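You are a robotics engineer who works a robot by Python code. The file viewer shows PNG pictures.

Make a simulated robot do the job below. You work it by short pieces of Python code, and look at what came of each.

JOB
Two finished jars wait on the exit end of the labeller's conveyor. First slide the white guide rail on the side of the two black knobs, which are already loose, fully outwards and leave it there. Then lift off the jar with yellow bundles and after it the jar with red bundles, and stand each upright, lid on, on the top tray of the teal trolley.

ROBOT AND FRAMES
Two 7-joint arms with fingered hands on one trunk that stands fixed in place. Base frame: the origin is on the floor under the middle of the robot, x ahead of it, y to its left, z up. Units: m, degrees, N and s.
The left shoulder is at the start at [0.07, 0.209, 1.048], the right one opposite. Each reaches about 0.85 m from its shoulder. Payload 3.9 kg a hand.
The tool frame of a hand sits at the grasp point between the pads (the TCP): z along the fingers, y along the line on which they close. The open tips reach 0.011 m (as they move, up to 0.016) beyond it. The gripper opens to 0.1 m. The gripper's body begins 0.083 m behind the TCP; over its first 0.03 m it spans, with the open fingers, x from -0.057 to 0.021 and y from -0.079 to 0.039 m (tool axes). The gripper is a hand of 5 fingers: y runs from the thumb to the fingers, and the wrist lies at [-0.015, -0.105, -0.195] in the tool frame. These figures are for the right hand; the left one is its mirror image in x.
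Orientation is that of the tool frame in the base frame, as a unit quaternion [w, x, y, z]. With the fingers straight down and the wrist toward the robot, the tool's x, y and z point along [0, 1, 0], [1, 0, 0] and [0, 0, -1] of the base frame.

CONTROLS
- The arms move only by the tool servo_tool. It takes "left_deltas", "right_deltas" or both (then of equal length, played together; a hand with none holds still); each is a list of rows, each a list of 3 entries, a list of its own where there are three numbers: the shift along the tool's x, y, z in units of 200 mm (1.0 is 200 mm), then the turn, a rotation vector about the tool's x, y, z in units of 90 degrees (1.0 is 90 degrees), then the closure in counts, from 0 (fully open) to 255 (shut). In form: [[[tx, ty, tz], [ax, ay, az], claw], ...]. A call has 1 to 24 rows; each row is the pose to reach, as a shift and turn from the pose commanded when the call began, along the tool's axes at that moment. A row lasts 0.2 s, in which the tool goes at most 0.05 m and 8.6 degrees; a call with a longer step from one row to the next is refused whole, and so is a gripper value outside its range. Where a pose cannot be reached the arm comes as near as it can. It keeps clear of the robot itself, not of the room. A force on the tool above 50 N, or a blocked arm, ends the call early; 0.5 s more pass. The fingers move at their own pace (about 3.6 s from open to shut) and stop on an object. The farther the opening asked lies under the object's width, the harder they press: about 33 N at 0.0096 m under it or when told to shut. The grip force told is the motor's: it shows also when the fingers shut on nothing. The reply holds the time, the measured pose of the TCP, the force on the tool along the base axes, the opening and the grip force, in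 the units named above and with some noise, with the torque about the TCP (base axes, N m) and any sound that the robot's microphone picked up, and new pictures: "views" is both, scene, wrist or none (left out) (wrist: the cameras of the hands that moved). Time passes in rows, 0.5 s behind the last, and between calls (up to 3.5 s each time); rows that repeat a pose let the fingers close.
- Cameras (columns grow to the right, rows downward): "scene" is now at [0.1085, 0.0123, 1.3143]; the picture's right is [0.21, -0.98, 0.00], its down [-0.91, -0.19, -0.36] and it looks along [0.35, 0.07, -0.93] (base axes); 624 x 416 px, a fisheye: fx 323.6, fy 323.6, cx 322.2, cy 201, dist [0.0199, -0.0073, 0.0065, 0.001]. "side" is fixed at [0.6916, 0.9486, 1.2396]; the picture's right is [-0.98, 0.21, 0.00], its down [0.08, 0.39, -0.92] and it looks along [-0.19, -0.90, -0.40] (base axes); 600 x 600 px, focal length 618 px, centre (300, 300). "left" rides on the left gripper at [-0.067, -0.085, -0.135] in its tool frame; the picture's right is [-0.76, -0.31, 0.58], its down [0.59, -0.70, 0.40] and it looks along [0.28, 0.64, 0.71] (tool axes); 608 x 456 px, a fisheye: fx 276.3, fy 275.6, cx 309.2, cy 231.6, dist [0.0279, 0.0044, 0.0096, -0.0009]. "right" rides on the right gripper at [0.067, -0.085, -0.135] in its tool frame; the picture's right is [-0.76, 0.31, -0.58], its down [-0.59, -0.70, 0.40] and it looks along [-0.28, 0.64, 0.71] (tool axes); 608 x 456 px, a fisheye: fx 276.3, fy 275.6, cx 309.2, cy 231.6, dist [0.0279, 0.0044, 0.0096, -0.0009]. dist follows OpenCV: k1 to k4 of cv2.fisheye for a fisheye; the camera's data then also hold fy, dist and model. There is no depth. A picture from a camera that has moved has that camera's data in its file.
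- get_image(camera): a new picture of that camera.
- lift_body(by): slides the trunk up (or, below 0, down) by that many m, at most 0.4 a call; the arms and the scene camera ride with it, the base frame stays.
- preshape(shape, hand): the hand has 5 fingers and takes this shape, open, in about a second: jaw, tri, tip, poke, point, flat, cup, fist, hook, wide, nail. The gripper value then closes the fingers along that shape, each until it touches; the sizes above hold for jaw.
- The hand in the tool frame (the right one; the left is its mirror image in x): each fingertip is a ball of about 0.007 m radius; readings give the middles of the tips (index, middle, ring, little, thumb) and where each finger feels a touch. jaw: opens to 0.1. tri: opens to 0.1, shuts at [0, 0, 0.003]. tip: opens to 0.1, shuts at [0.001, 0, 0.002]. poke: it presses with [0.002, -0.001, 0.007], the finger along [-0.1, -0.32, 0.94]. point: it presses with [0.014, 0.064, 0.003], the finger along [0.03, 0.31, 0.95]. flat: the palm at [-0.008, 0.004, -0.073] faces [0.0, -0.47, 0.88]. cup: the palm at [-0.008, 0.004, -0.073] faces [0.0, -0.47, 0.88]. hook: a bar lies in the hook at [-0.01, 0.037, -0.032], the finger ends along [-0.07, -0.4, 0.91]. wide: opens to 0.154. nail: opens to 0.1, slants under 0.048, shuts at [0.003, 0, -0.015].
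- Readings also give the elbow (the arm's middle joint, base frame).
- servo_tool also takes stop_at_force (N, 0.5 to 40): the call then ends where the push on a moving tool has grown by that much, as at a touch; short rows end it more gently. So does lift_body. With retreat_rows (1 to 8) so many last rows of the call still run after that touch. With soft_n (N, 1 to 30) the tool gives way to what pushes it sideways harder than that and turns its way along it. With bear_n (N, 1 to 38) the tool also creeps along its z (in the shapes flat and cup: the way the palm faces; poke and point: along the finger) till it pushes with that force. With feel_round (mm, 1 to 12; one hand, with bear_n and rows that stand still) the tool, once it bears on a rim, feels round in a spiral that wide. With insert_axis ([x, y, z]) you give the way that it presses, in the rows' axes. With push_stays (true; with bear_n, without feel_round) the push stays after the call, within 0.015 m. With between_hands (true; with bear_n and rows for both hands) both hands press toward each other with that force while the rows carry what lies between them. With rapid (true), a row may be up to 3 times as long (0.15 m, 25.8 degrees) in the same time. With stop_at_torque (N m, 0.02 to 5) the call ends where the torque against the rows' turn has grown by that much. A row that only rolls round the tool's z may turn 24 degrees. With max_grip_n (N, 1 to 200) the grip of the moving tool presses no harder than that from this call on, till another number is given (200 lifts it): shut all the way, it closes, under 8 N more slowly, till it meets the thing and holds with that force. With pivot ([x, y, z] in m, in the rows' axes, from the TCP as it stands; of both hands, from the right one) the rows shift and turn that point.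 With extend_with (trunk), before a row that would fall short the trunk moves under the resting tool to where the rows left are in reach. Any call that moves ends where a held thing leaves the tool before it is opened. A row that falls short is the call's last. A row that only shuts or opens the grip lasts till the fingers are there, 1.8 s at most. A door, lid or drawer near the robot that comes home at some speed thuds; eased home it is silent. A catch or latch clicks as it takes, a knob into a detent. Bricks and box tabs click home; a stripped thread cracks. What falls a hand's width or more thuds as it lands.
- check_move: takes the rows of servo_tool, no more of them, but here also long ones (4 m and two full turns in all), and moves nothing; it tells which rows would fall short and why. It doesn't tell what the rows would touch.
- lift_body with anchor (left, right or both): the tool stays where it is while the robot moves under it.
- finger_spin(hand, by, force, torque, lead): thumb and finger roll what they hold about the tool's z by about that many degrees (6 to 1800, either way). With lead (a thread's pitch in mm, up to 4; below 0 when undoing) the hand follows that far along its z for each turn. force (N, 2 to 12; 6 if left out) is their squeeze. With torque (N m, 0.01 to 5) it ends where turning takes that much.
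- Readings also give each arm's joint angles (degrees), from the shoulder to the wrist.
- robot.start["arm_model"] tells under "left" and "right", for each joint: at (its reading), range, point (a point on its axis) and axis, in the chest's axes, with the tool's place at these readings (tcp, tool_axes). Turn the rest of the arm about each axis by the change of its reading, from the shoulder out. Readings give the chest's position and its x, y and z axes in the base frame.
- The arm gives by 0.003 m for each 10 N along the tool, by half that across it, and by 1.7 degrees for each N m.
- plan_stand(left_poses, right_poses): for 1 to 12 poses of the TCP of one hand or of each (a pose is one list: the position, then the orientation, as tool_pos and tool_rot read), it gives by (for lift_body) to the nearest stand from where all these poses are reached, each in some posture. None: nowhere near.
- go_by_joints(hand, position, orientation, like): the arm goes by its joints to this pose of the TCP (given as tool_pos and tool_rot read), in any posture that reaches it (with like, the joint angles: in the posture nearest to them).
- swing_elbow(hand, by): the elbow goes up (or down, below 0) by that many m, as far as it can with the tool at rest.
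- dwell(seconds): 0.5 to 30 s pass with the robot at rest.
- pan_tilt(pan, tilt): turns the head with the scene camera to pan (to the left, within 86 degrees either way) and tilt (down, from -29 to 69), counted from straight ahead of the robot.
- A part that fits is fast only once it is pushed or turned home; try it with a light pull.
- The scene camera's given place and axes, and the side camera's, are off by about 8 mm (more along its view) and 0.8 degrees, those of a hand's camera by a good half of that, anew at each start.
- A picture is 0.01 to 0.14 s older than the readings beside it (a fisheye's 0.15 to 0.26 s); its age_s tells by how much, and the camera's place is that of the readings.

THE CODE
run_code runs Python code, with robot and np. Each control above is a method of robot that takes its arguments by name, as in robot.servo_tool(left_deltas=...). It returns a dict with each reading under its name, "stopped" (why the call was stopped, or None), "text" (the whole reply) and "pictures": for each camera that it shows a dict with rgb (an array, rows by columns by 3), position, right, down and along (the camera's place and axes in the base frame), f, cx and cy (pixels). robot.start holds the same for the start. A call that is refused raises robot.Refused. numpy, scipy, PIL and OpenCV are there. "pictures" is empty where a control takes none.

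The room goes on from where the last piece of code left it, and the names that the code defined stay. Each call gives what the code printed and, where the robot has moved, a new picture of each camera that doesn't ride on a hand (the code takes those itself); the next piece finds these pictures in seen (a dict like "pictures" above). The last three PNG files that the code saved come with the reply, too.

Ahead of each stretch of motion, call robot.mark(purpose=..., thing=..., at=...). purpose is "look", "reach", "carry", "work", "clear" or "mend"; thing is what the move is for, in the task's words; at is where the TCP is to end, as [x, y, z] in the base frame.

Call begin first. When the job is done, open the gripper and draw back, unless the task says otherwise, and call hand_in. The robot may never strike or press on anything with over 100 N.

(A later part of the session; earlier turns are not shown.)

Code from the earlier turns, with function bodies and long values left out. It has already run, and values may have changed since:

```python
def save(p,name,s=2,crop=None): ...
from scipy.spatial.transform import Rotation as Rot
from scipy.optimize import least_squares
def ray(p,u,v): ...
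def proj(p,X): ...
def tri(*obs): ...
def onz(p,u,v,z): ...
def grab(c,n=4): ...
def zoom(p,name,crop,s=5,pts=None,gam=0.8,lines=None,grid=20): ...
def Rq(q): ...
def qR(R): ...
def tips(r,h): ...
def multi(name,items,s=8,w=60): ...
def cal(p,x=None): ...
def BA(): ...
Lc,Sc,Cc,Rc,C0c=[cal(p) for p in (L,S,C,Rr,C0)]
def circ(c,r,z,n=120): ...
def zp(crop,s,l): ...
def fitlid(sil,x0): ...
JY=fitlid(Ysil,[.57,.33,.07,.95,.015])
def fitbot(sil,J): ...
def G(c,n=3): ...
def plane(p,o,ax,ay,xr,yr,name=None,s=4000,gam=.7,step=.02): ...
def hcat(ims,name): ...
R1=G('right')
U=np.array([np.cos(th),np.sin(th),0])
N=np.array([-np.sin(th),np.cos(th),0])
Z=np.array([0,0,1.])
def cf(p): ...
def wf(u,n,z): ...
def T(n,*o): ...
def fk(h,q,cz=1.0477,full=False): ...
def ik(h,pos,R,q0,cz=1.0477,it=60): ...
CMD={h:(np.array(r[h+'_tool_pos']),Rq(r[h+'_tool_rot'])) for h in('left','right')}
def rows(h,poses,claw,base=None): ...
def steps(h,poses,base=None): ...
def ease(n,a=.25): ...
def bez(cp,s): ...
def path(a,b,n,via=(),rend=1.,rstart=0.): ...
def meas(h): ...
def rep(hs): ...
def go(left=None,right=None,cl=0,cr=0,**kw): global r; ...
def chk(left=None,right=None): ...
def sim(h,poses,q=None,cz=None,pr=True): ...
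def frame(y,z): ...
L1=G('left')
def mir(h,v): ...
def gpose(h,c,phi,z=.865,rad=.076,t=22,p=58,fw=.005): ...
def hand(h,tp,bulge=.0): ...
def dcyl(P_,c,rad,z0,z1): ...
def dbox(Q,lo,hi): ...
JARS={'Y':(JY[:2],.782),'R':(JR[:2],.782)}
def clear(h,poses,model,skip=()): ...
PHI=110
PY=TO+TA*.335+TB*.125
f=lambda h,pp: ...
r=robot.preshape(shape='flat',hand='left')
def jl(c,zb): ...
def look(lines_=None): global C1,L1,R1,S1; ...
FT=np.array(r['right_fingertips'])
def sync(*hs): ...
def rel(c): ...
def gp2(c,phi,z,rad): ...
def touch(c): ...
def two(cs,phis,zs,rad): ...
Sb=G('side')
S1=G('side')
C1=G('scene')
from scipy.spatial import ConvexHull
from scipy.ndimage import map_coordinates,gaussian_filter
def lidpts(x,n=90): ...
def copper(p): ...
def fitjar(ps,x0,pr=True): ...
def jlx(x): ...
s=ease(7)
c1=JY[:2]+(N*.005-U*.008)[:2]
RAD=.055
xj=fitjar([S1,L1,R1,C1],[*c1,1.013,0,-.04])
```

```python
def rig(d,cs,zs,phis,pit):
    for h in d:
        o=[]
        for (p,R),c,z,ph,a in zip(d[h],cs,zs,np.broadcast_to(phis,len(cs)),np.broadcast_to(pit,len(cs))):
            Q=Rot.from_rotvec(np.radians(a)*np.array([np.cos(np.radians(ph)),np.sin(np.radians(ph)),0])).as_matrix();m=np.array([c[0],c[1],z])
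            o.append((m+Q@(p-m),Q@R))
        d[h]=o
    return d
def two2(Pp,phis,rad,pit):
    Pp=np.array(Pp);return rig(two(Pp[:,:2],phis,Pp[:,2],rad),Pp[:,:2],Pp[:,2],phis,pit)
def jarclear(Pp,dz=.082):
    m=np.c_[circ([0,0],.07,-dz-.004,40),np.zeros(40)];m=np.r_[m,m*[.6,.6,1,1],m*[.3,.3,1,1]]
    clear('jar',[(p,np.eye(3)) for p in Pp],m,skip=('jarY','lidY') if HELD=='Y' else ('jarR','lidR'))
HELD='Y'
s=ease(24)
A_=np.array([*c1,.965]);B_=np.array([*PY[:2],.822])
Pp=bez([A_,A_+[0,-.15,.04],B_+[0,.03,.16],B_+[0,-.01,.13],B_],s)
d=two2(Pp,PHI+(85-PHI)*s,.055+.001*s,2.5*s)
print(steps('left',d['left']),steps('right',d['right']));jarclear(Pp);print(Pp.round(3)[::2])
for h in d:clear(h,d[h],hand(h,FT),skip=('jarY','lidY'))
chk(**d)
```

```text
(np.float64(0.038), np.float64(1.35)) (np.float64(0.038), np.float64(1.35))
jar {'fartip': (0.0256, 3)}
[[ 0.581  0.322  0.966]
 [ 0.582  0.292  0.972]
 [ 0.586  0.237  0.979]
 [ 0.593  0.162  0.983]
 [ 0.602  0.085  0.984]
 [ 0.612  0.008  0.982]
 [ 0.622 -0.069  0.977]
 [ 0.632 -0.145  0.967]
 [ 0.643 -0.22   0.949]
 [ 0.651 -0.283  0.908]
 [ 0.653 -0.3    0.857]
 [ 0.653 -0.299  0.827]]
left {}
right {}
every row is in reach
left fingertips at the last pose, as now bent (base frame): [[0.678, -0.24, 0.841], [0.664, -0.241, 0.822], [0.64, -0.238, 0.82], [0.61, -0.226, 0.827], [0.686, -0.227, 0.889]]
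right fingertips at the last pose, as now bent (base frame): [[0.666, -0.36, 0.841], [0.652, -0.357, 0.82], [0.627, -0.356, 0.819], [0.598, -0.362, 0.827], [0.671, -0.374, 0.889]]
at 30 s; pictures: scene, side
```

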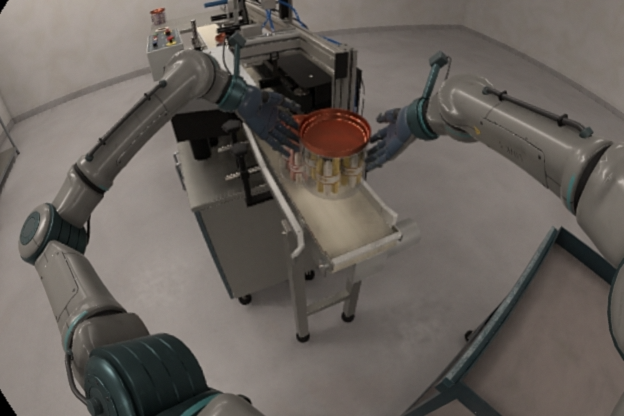

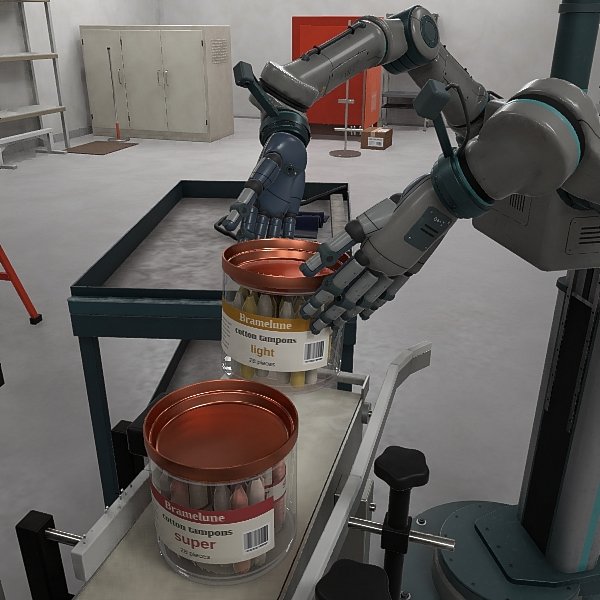

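```python
go(**d);RAD=.056
rel(PY);touch(PY)
look();xj=fitjar([S1,L1,R1],[PY[0],PY[1],.872,0,0]);look(jlx(xj))
```

```text
t 35.3 stopped None chest [0.0001, 0.0008, 1.0471]
left [ 0.629  -0.262   0.9102] err mm [ 8.5 10.9 -4.8] deg [ 2.97 -0.56  1.72]
right [ 0.6167 -0.329   0.9129] err mm [  0.3 -10.   -0.1] deg [-3.1   0.24 -1.77]
   left_contact_force: [2.5, 17.3, -0.9]
   left_moment: [1.55, -0.14, 0.64]
   left_width: 0.0001
   left_grasp_force: 0.1
   left_shape: flat
   left_fingertips: [[-0.0114, 0.0929, -0.0284], [0.0107, 0.1021, -0.0233], [0.0316, 0.0931, -0.0259], [0.0552, 0.0718, -0.0385], [-0.0414, 0.0558, -0.045]]
   left_touch: [-, [0.0121, 0.1009, -0.0191], -, -, -]
   left_joint angles: [98.1, 0.1, 72.0, 59.7, -48.2, -34.2, 127.4]
   left_elbow: [0.3559, 0.1801, 1.081]
   right_contact_force: [-2.9, -17.4, -0.9]
   right_moment: [-1.58, 0.23, -0.72]
   right_width: 0.0
   right_grasp_force: 0.0
   right_shape: flat
   right_fingertips: [[0.0117, 0.0928, -0.028], [-0.0099, 0.1011, -0.0207], [-0.0329, 0.094, -0.0258], [-0.0543, 0.0725, -0.0385], [0.0413, 0.0559, -0.0448]]
   right_touch: [-, [-0.0096, 0.1002, -0.0167], -, -, -]
   right_joint angles: [136.7, 49.3, 5.7, 74.2, 33.1, -64.8, 57.7]
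   right_elbow: [0.2247, -0.4278, 1.1638]
   left joints allow a turn about the tool's z of: [60.0, -30.0]
   right joints allow a turn about the tool's z of: [50.0, -130.0]
left rad [0.0823 0.0755 0.0766 0.0951 0.094 ] ang [ 67.  76.  94. 112.  65.] z [0.8405 0.8209 0.8186 0.8269 0.8895]
right rad [0.0786 0.0706 0.0767 0.0966 0.0903] ang [ -81.  -91. -109. -126.  -79.] z [0.8432 0.8243 0.8198 0.8296 0.8919]
left 1 rad 0.071 ang 77.0 z 0.8206
right 1 rad 0.0666 ang -91.0 z 0.8247
lid top [ 0.6521 -0.2943  0.8781] axis lean deg [-2.8  1.7] bottom [ 0.6586 -0.2983  0.7458] n [35, 77, 71] rms 1.24
at 35 s; pictures: scene, side, a.png, b.png, c.png
```

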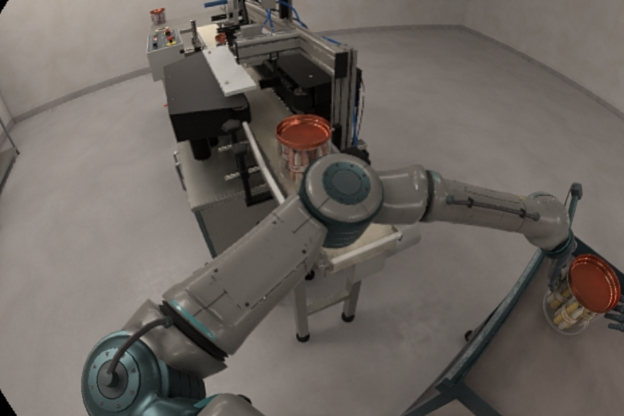

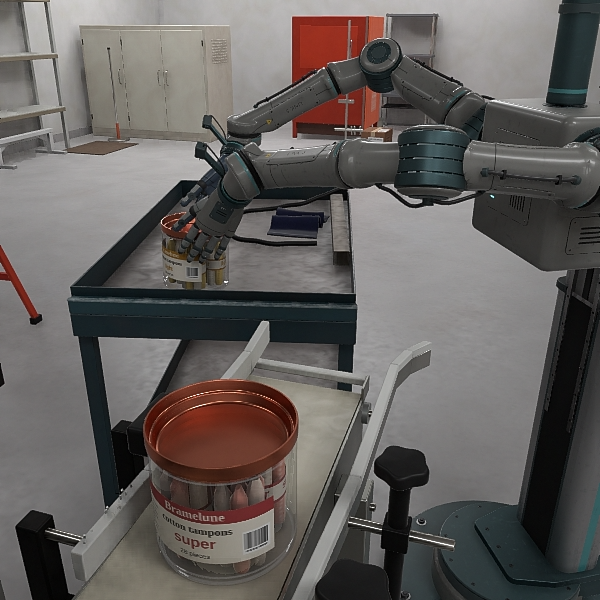

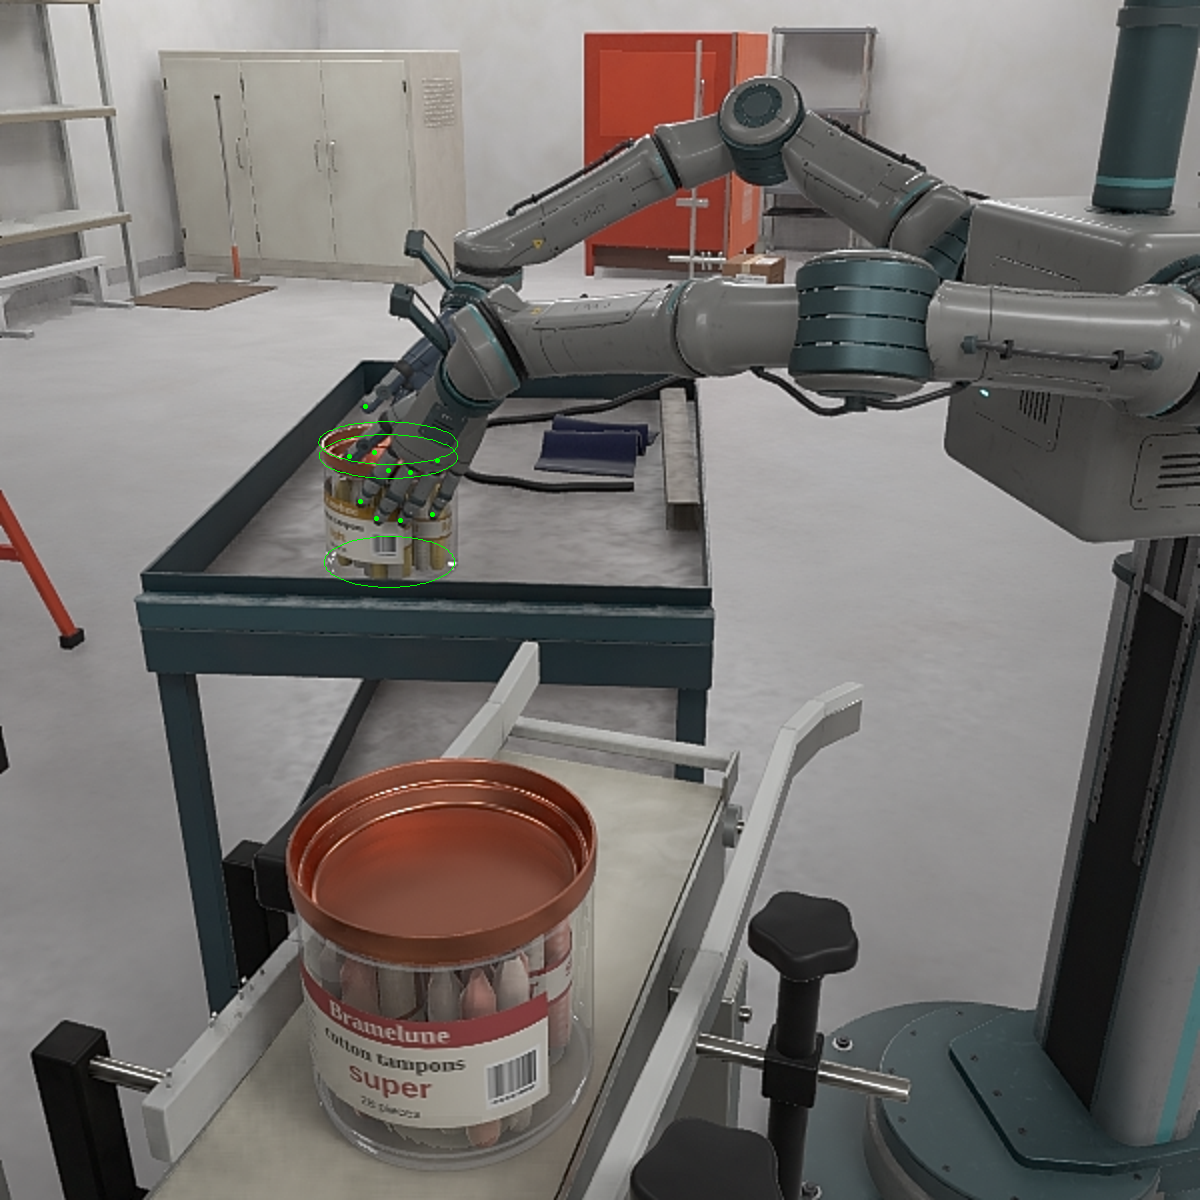

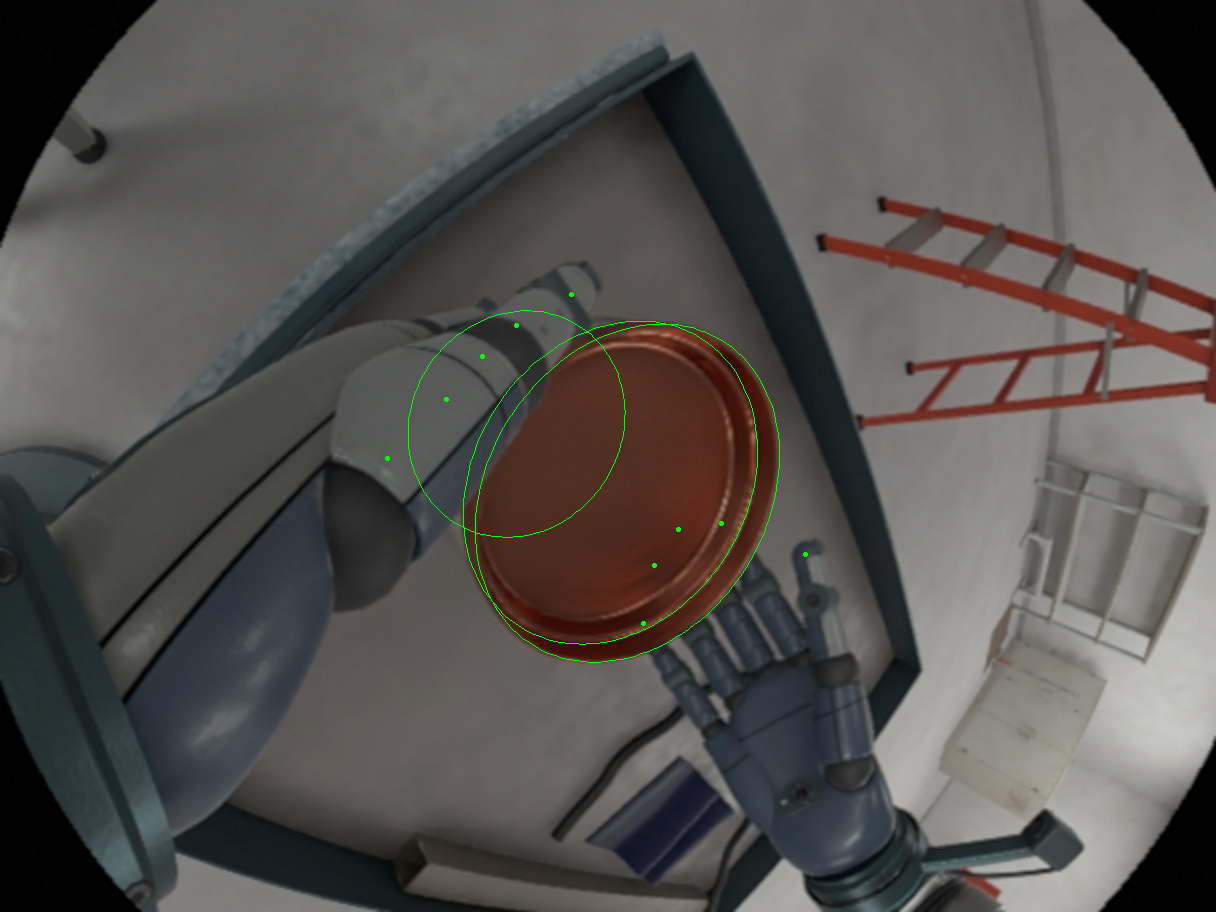

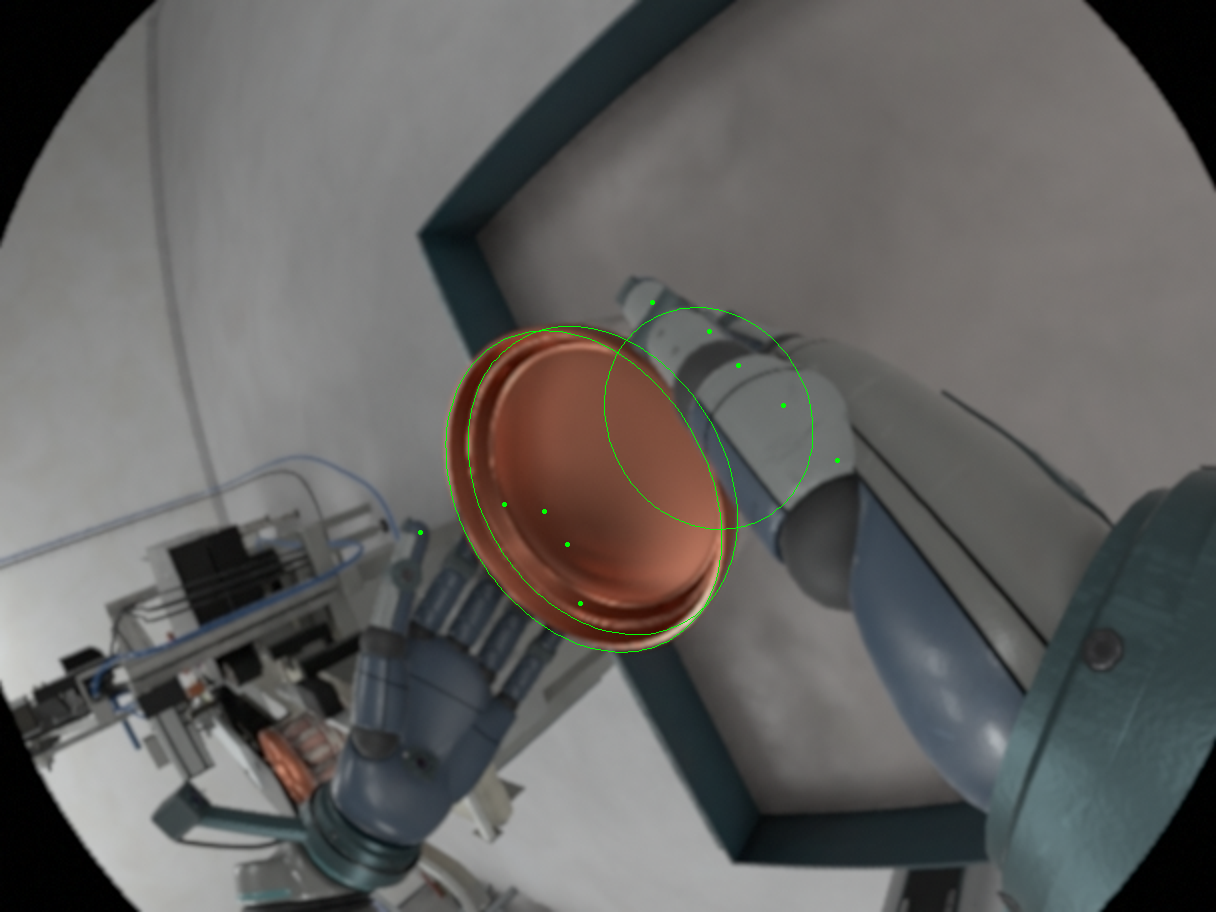

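```python
T('floor corner',(L1,321,46),(R1,238,117.5))
zs=.822-np.arange(1,12)*.003
d=two2([[PY[0],PY[1],z] for z in zs],85,RAD,np.minimum(4,2.5+np.arange(1,12)*.3))
go(**d,stop_at_force=3)
rel(PY);touch(PY)
look();xj=fitjar([S1,L1,R1],[PY[0],PY[1],.855,0,0]);look(jlx(xj))
```

```text
floor corner (array([ 0.8965, -0.2471,  0.7251]), [0.0016, 0.0016]) [-0.356  -0.5501  0.7251]
t 38.0 stopped stopped in row 10 (left hand): the force on the tool changed by as much as was asked; the commanded pose now lies on the row's line, as far along as the tool got chest [-0.0, 0.0008, 1.047]
left [ 0.6342 -0.2547  0.8832] err mm [11.2 18.4  0.3] deg [ 5.26 -1.1   2.58]
right [ 0.6177 -0.3365  0.8849] err mm [ -1.1 -17.2   4. ] deg [-5.23  0.85 -2.78]
   left_contact_force: [1.9, 11.8, -0.7]
   left_moment: [0.92, -0.13, 0.31]
   left_width: 0.0001
   left_grasp_force: 0.0
   left_shape: flat
   left_fingertips: [[-0.0114, 0.0929, -0.0284], [0.0118, 0.0934, -0.0132], [0.0316, 0.0931, -0.0259], [0.0552, 0.0718, -0.0385], [-0.0414, 0.0558, -0.045]]
   left_touch: [-, [0.0129, 0.0922, -0.0089], -, -, -]
   left_joint angles: [96.7, -1.3, 69.6, 57.2, -47.1, -34.8, 127.0]
   left_elbow: [0.3551, 0.1751, 1.0714]
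   right_contact_force: [-2.1, -10.7, -2.3]
   right_moment: [-0.9, 0.14, -0.35]
   right_width: 0.0
   right_grasp_force: 0.0
   right_shape: flat
   right_fingertips: [[0.0117, 0.0928, -0.028], [-0.0108, 0.0935, -0.0131], [-0.0329, 0.094, -0.0258], [-0.0543, 0.0725, -0.0385], [0.0413, 0.0559, -0.0448]]
   right_touch: [-, [-0.0102, 0.0919, -0.0093], -, -, -]
   right_joint angles: [133.4, 48.3, 5.5, 73.0, 32.7, -63.3, 57.1]
   right_elbow: [0.2336, -0.421, 1.1584]
   left joints allow a turn about the tool's z of: [40.0, -30.0]
   right joints allow a turn about the tool's z of: [50.0, -120.0]
   stopped in row 10 (left hand): the force on the tool changed by as much as was asked; the commanded pose now lies on the row's line, as far along as the tool got
left rad [0.0938 0.0755 0.0878 0.1039 0.1041] ang [ 68.  78.  91. 108.  65.] z [0.8142 0.7998 0.793  0.8023 0.8635]
right rad [0.089  0.0728 0.088  0.1064 0.0993] ang [ -84.  -96. -109. -124.  -80.] z [0.8151 0.8013 0.793  0.8041 0.8639]
left 1 rad 0.0709 ang 78.0 z 0.7996
right 1 rad 0.0688 ang -95.0 z 0.8023
lid top [ 0.6472 -0.2945  0.8564] axis lean deg [-3.1  1.3] bottom [ 0.6544 -0.2975  0.7241] n [31, 90, 59] rms 1.32
at 38 s; pictures: scene, side, a.png, b.png, c.png
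```

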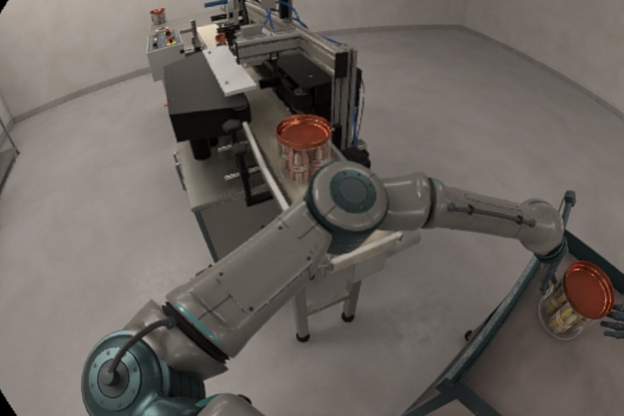

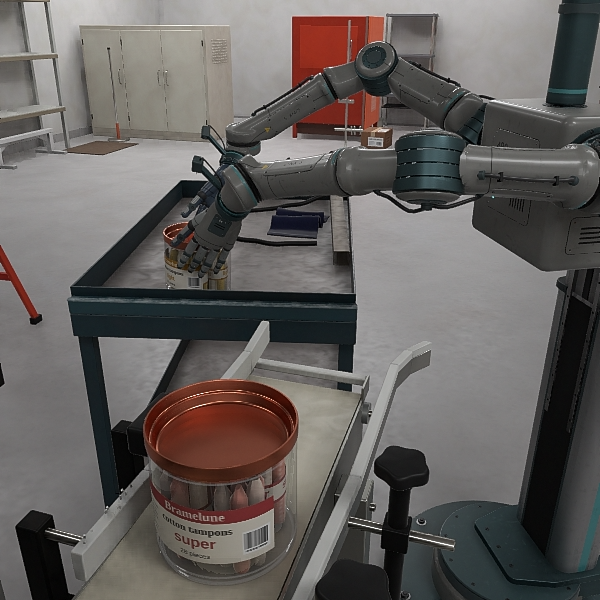

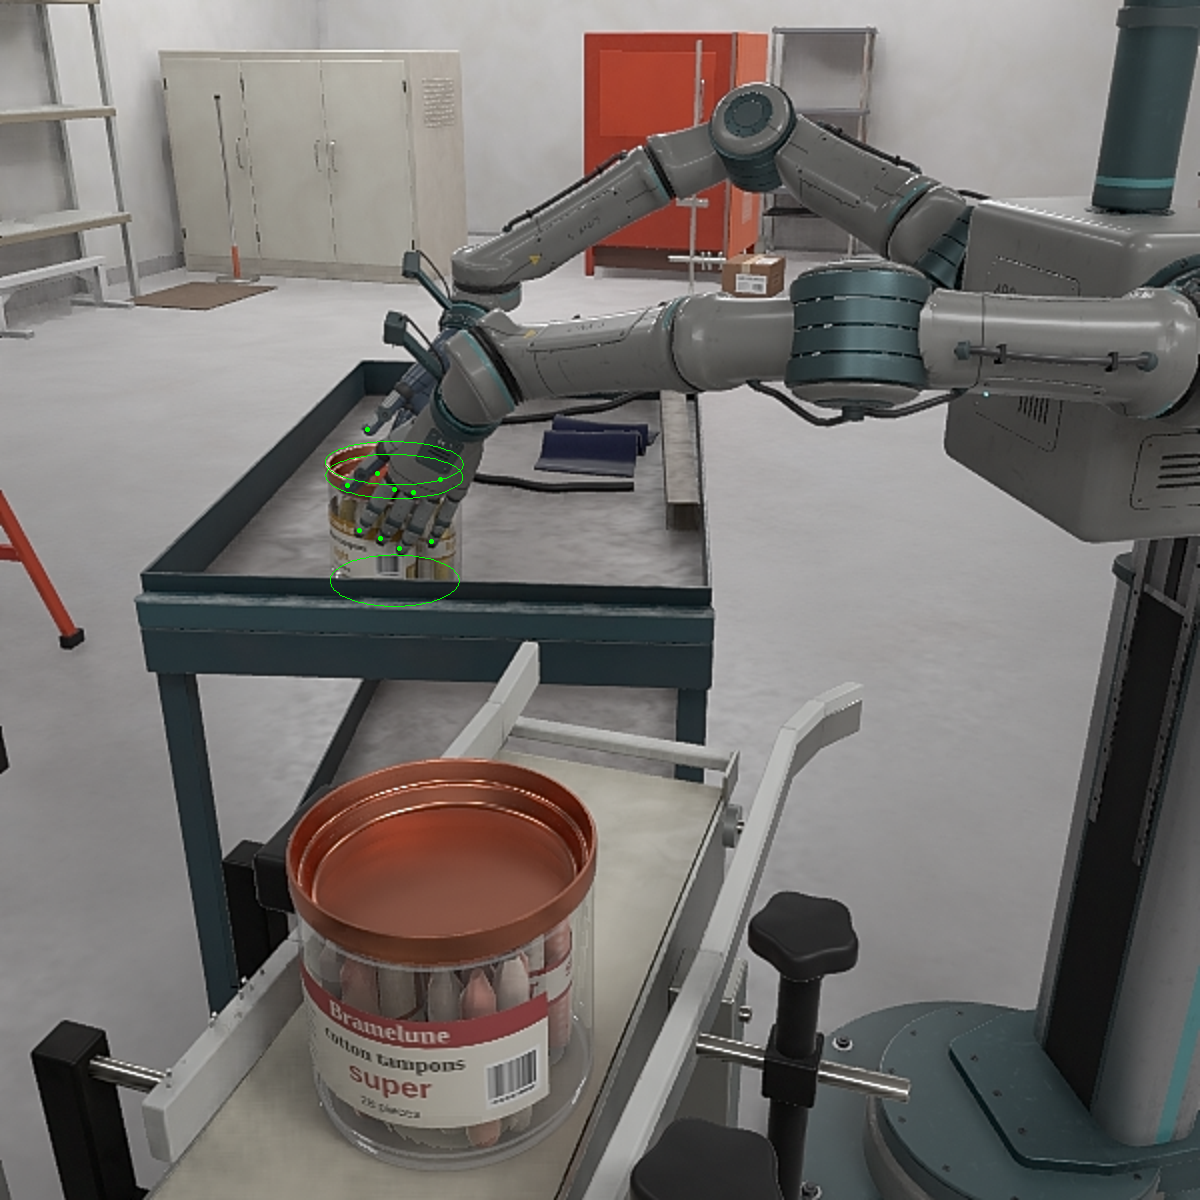

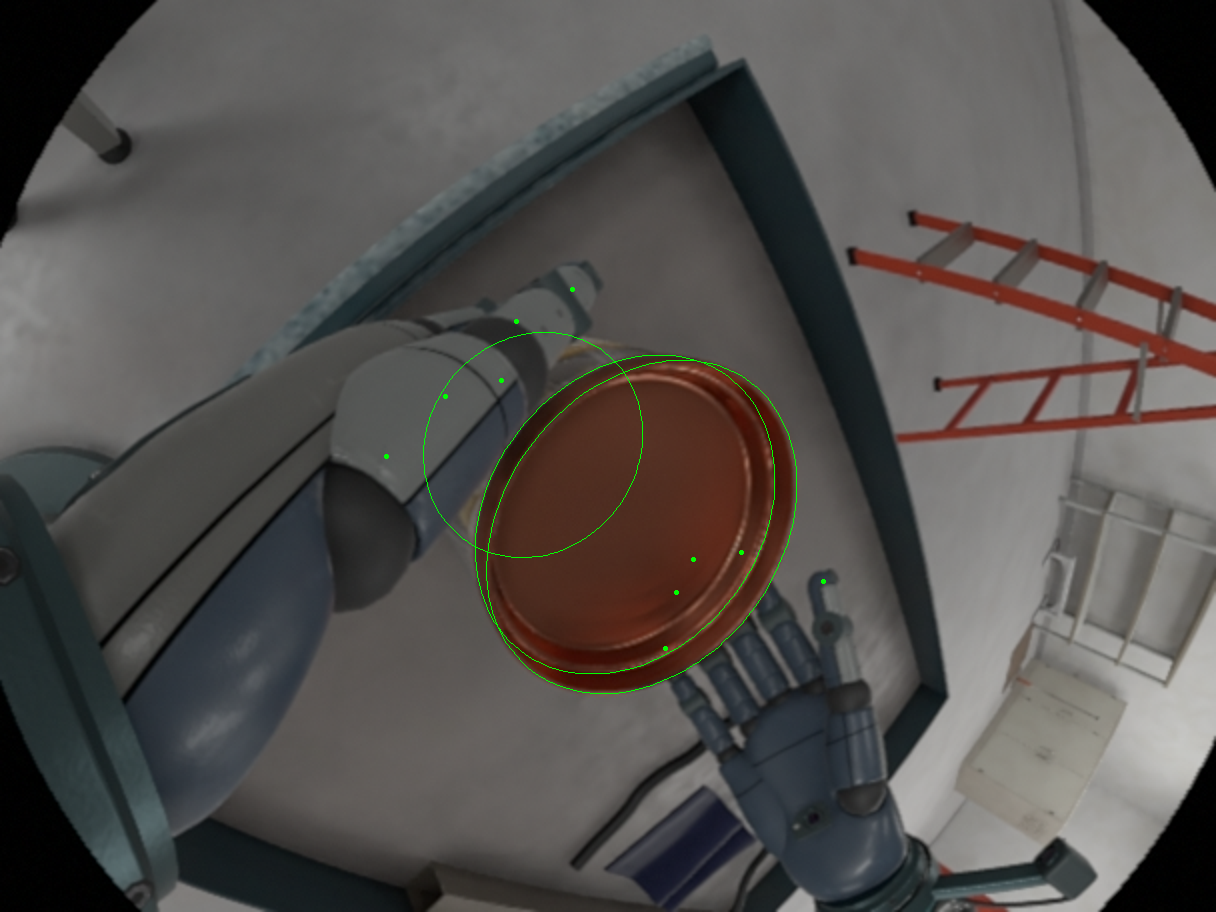

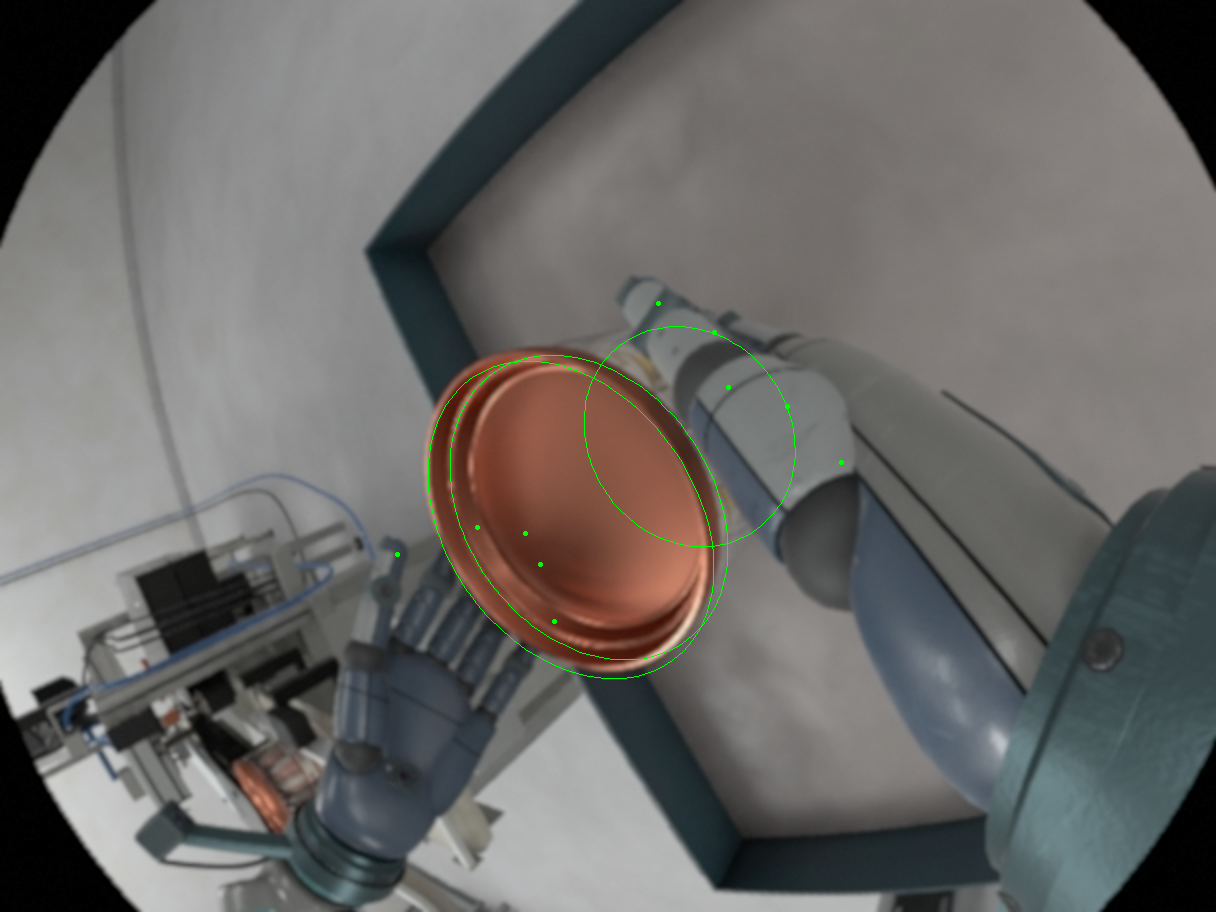

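```python
def sync2():
    for h in('left','right'):
        p,R=meas(h);M=np.array(r[h+'_moment']);F=np.array(r[h+'_contact_force'])
        CMD[h]=(p-F*.00058,Rot.from_rotvec(-np.radians(1.95)*M).as_matrix()@R)
sync2()
d={h:[(CMD[h][0]-Z*z,CMD[h][1]) for z in(.002,.004,.005)] for h in CMD}
go(**d)
rel(PY);touch(PY)
look();xj=fitjar([S1,L1,R1],[PY[0],PY[1],.855,0,0]);look(jlx(xj))
```

```text
t 39.3 stopped None chest [-0.0006, 0.0008, 1.047]
left [ 0.6329 -0.2602  0.8818] err mm [-0.2  1.3  3.2] deg [ 0.79 -0.13  0.27]
right [ 0.6168 -0.3324  0.8828] err mm [-2.1 -2.1  1.6] deg [-1.03 -0.08 -0.3 ]
   left_contact_force: [0.2, 6.1, 1.2]
   left_moment: [0.63, -0.07, 0.24]
   left_width: 0.0001
   left_grasp_force: 0.0
   left_shape: flat
   left_fingertips: [[-0.0114, 0.0929, -0.0284], [0.0095, 0.0981, -0.0173], [0.0316, 0.0931, -0.0259], [0.0552, 0.0718, -0.0385], [-0.0414, 0.0558, -0.045]]
   left_touch: [-, [0.0113, 0.0956, -0.0124], -, -, -]
   left_joint angles: [95.7, -1.5, 70.3, 56.6, -46.8, -34.2, 125.6]
   left_elbow: [0.3561, 0.1744, 1.0675]
   right_contact_force: [-1.4, -7.9, 2.2]
   right_moment: [-0.71, 0.06, -0.3]
   right_width: 0.0
   right_grasp_force: 0.1
   right_shape: flat
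   right_fingertips: [[0.0117, 0.0928, -0.028], [-0.0103, 0.0977, -0.0166], [-0.0329, 0.094, -0.0258], [-0.0543, 0.0725, -0.0385], [0.0413, 0.0559, -0.0448]]
   right_touch: [-, [-0.0093, 0.0966, -0.0126], -, -, -]
   right_joint angles: [132.3, 48.5, 6.4, 72.9, 33.2, -63.2, 56.3]
   right_elbow: [0.2365, -0.4217, 1.1554]
   left joints allow a turn about the tool's z of: [40.0, -30.0]
   right joints allow a turn about the tool's z of: [50.0, -120.0]
left rad [0.0869 0.0736 0.0807 0.0978 0.098 ] ang [ 67.  75.  92. 110.  64.] z [0.812  0.7956 0.7908 0.8    0.8611]
right rad [0.0837 0.0718 0.083  0.1023 0.0945] ang [ -83.  -94. -110. -125.  -80.] z [0.8126 0.7961 0.7904 0.8012 0.8614]
left 1 rad 0.068 ang 76.0 z 0.7961
right 1 rad 0.0676 ang -94.0 z 0.7969
lid top [ 0.654  -0.2971  0.8518] axis lean deg [0.2 0.4] bottom [ 0.6535 -0.298   0.7194] n [34, 87, 86] rms 1.04
at 39 s; pictures: scene, side, a.png, b.png, c.png
```

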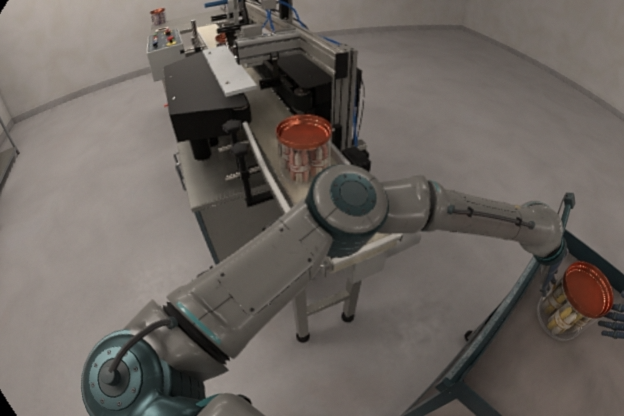

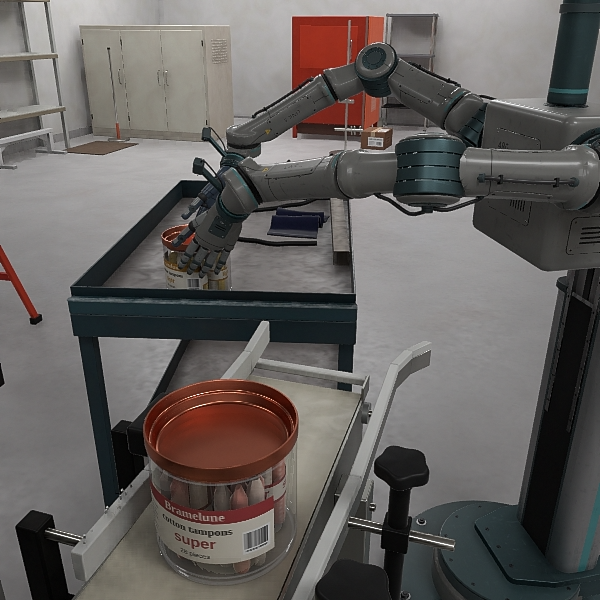

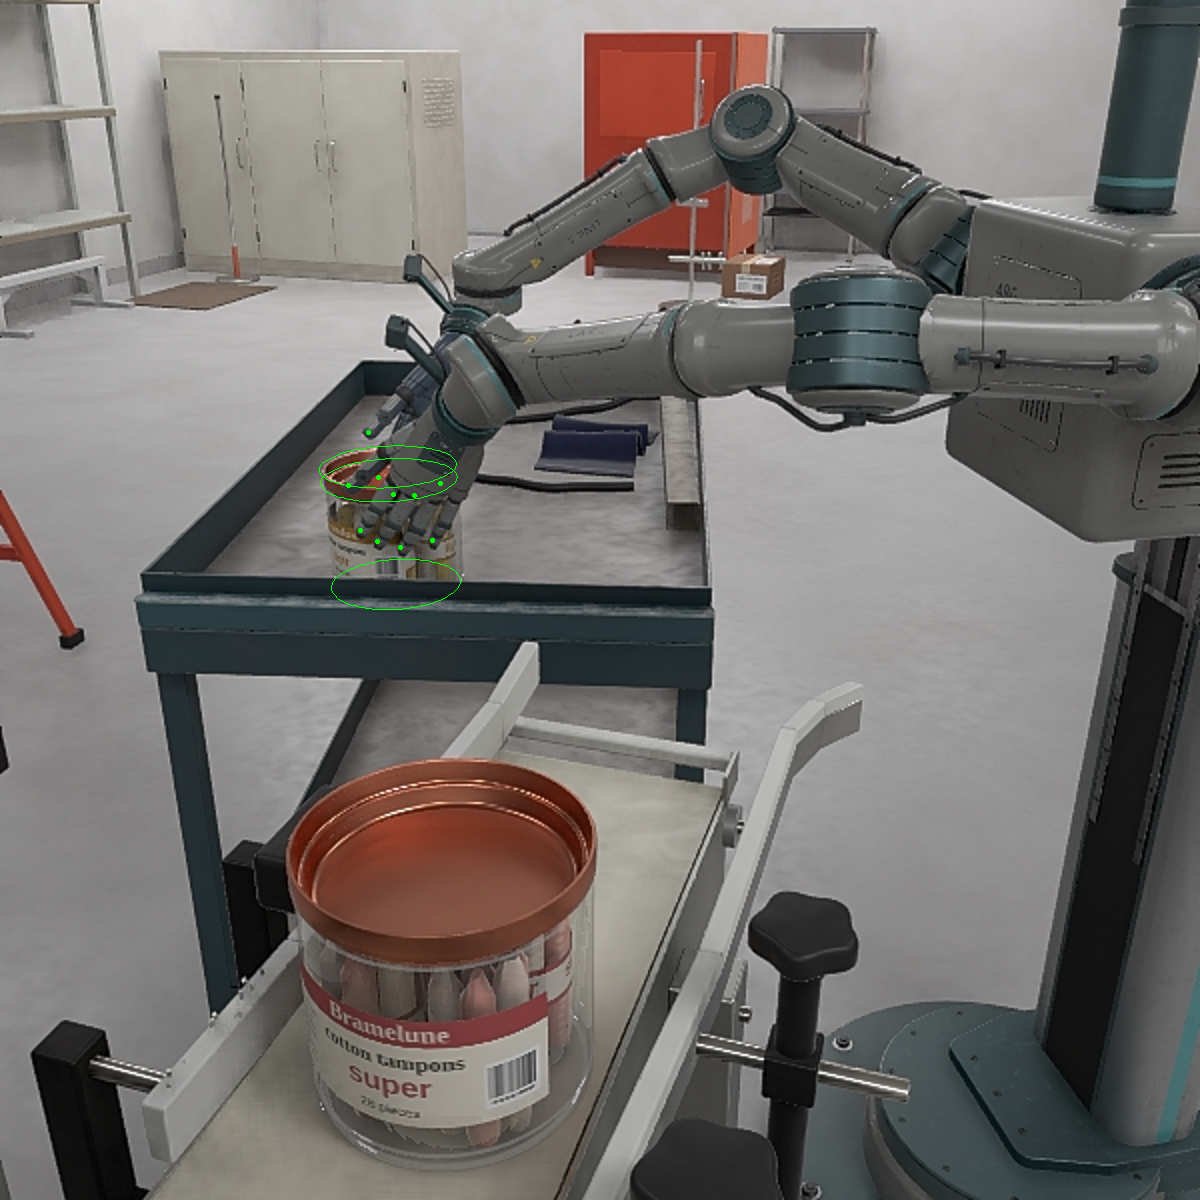

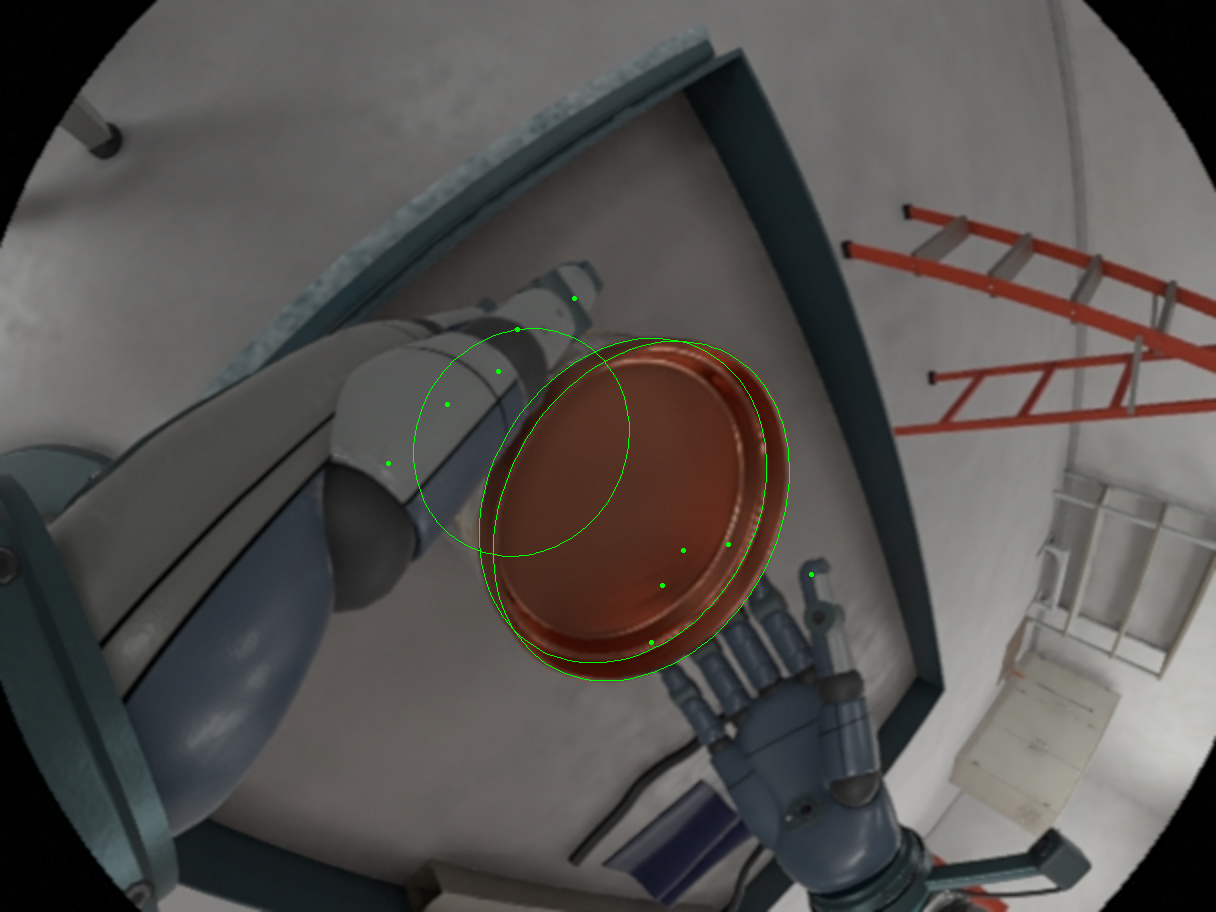

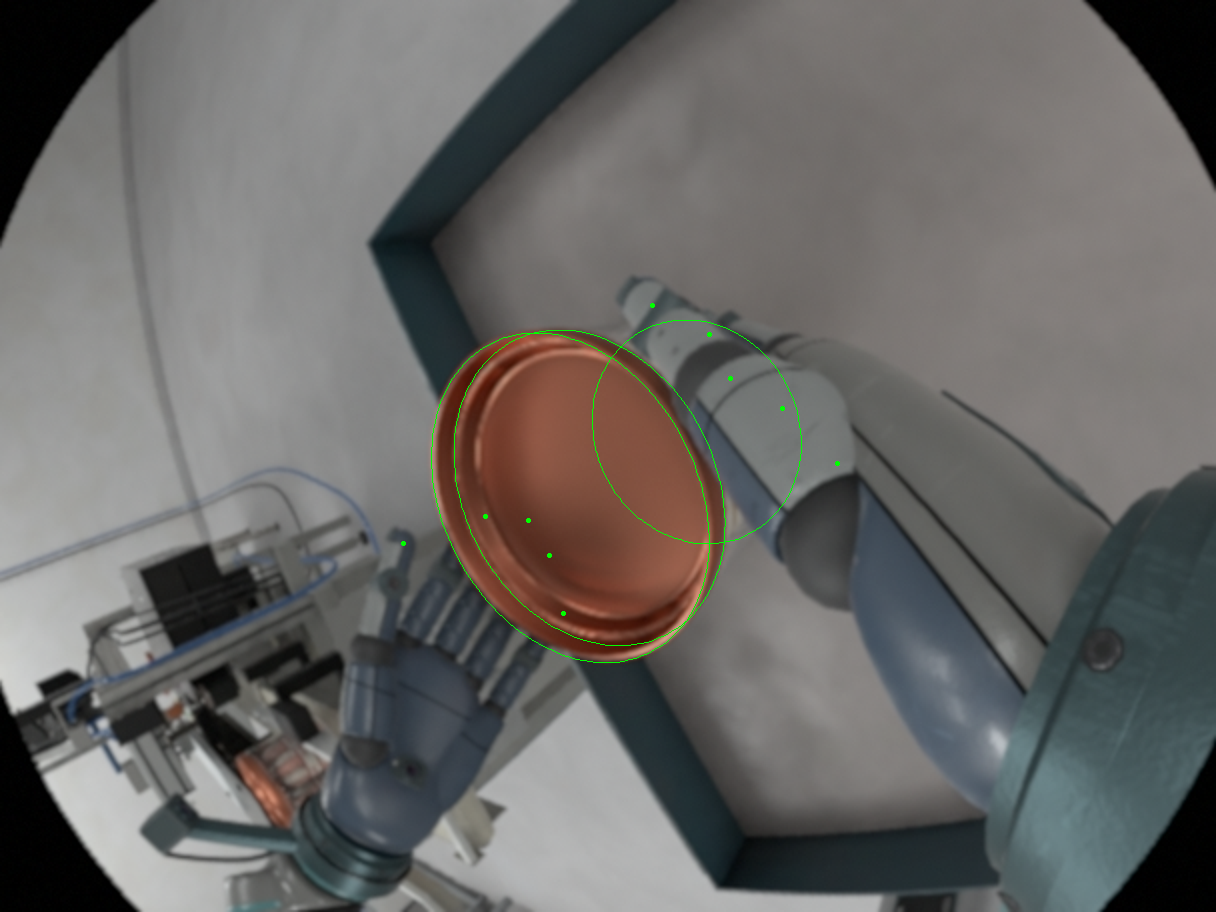

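```python
JARS['Y']=(xj[:2].copy(),.719)
sync2()
e=np.array([np.cos(np.radians(85)),np.sin(np.radians(85)),0])
d={}
for h,sg in(('left',1),('right',-1)):
    p,R=CMD[h]
    d[h]=[(p+sg*e*a+Z*b,R) for a,b in[(.005,0),(.013,.001),(.022,.006),(.028,.02),(.032,.044),(.034,.072),(.035,.092),(.035,.10)]]
    clear(h,d[h][2:],hand(h,FT))
robot.mark(purpose='clear',thing='jar with yellow bundles',at=d['left'][-1][0].round(4).tolist())
go(**d)
look();xj=fitjar([S1,L1,R1],[PY[0],PY[1],.852,0,0]);look(jlx(xj))
```

```text
left {'wallL': (0.025, 0), 'jarY': (0.0172, 0), 'lidY': (0.0254, 2)}
right {'jarY': (0.0188, 0), 'lidY': (0.0265, 0)}
t 41.3 stopped None chest [-0.0009, -0.0002, 1.0475]
left [ 0.6332 -0.2276  0.9826] err mm [-2.6  1.3  1.5] deg [ 0.23  0.19 -0.19]
right [ 0.6164 -0.3605  0.9827] err mm [1.8 2.2 1.2] deg [-0.18  0.02 -0.03]
   left_contact_force: [-0.4, 0.0, -1.1]
   left_moment: [-0.01, -0.01, 0.02]
   left_width: 0.0001
   left_grasp_force: 0.1
   left_shape: flat
   left_fingertips: [[-0.0114, 0.0929, -0.0284], [0.0109, 0.1021, -0.0215], [0.0316, 0.0931, -0.0259], [0.0552, 0.0718, -0.0385], [-0.0414, 0.0558, -0.045]]
   left_joint angles: [105.6, 5.9, 73.8, 63.3, -40.4, -42.4, 128.9]
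   left_elbow: [0.3519, 0.2103, 1.1198]
   right_contact_force: [-0.2, 0.3, -0.5]
   right_moment: [0.01, -0.01, -0.02]
   right_width: 0.0
   right_grasp_force: 0.1
   right_shape: flat
   right_fingertips: [[0.0117, 0.0928, -0.028], [-0.0111, 0.1008, -0.0216], [-0.0329, 0.094, -0.0258], [-0.0543, 0.0725, -0.0385], [0.0413, 0.0559, -0.0448]]
   right_joint angles: [141.7, 48.0, 4.1, 66.2, 34.3, -78.4, 69.9]
   right_elbow: [0.2123, -0.4217, 1.181]
   left joints allow a turn about the tool's z of: [140.0, -30.0]
   right joints allow a turn about the tool's z of: [40.0, -130.0]
lid top [ 0.6525 -0.2946  0.8529] axis lean deg [-0.8 -0.2] bottom [ 0.6543 -0.2941  0.7205] n [64, 71, 58] rms 1.15
at 41 s; pictures: scene, side, a.png, b.png, c.png
```

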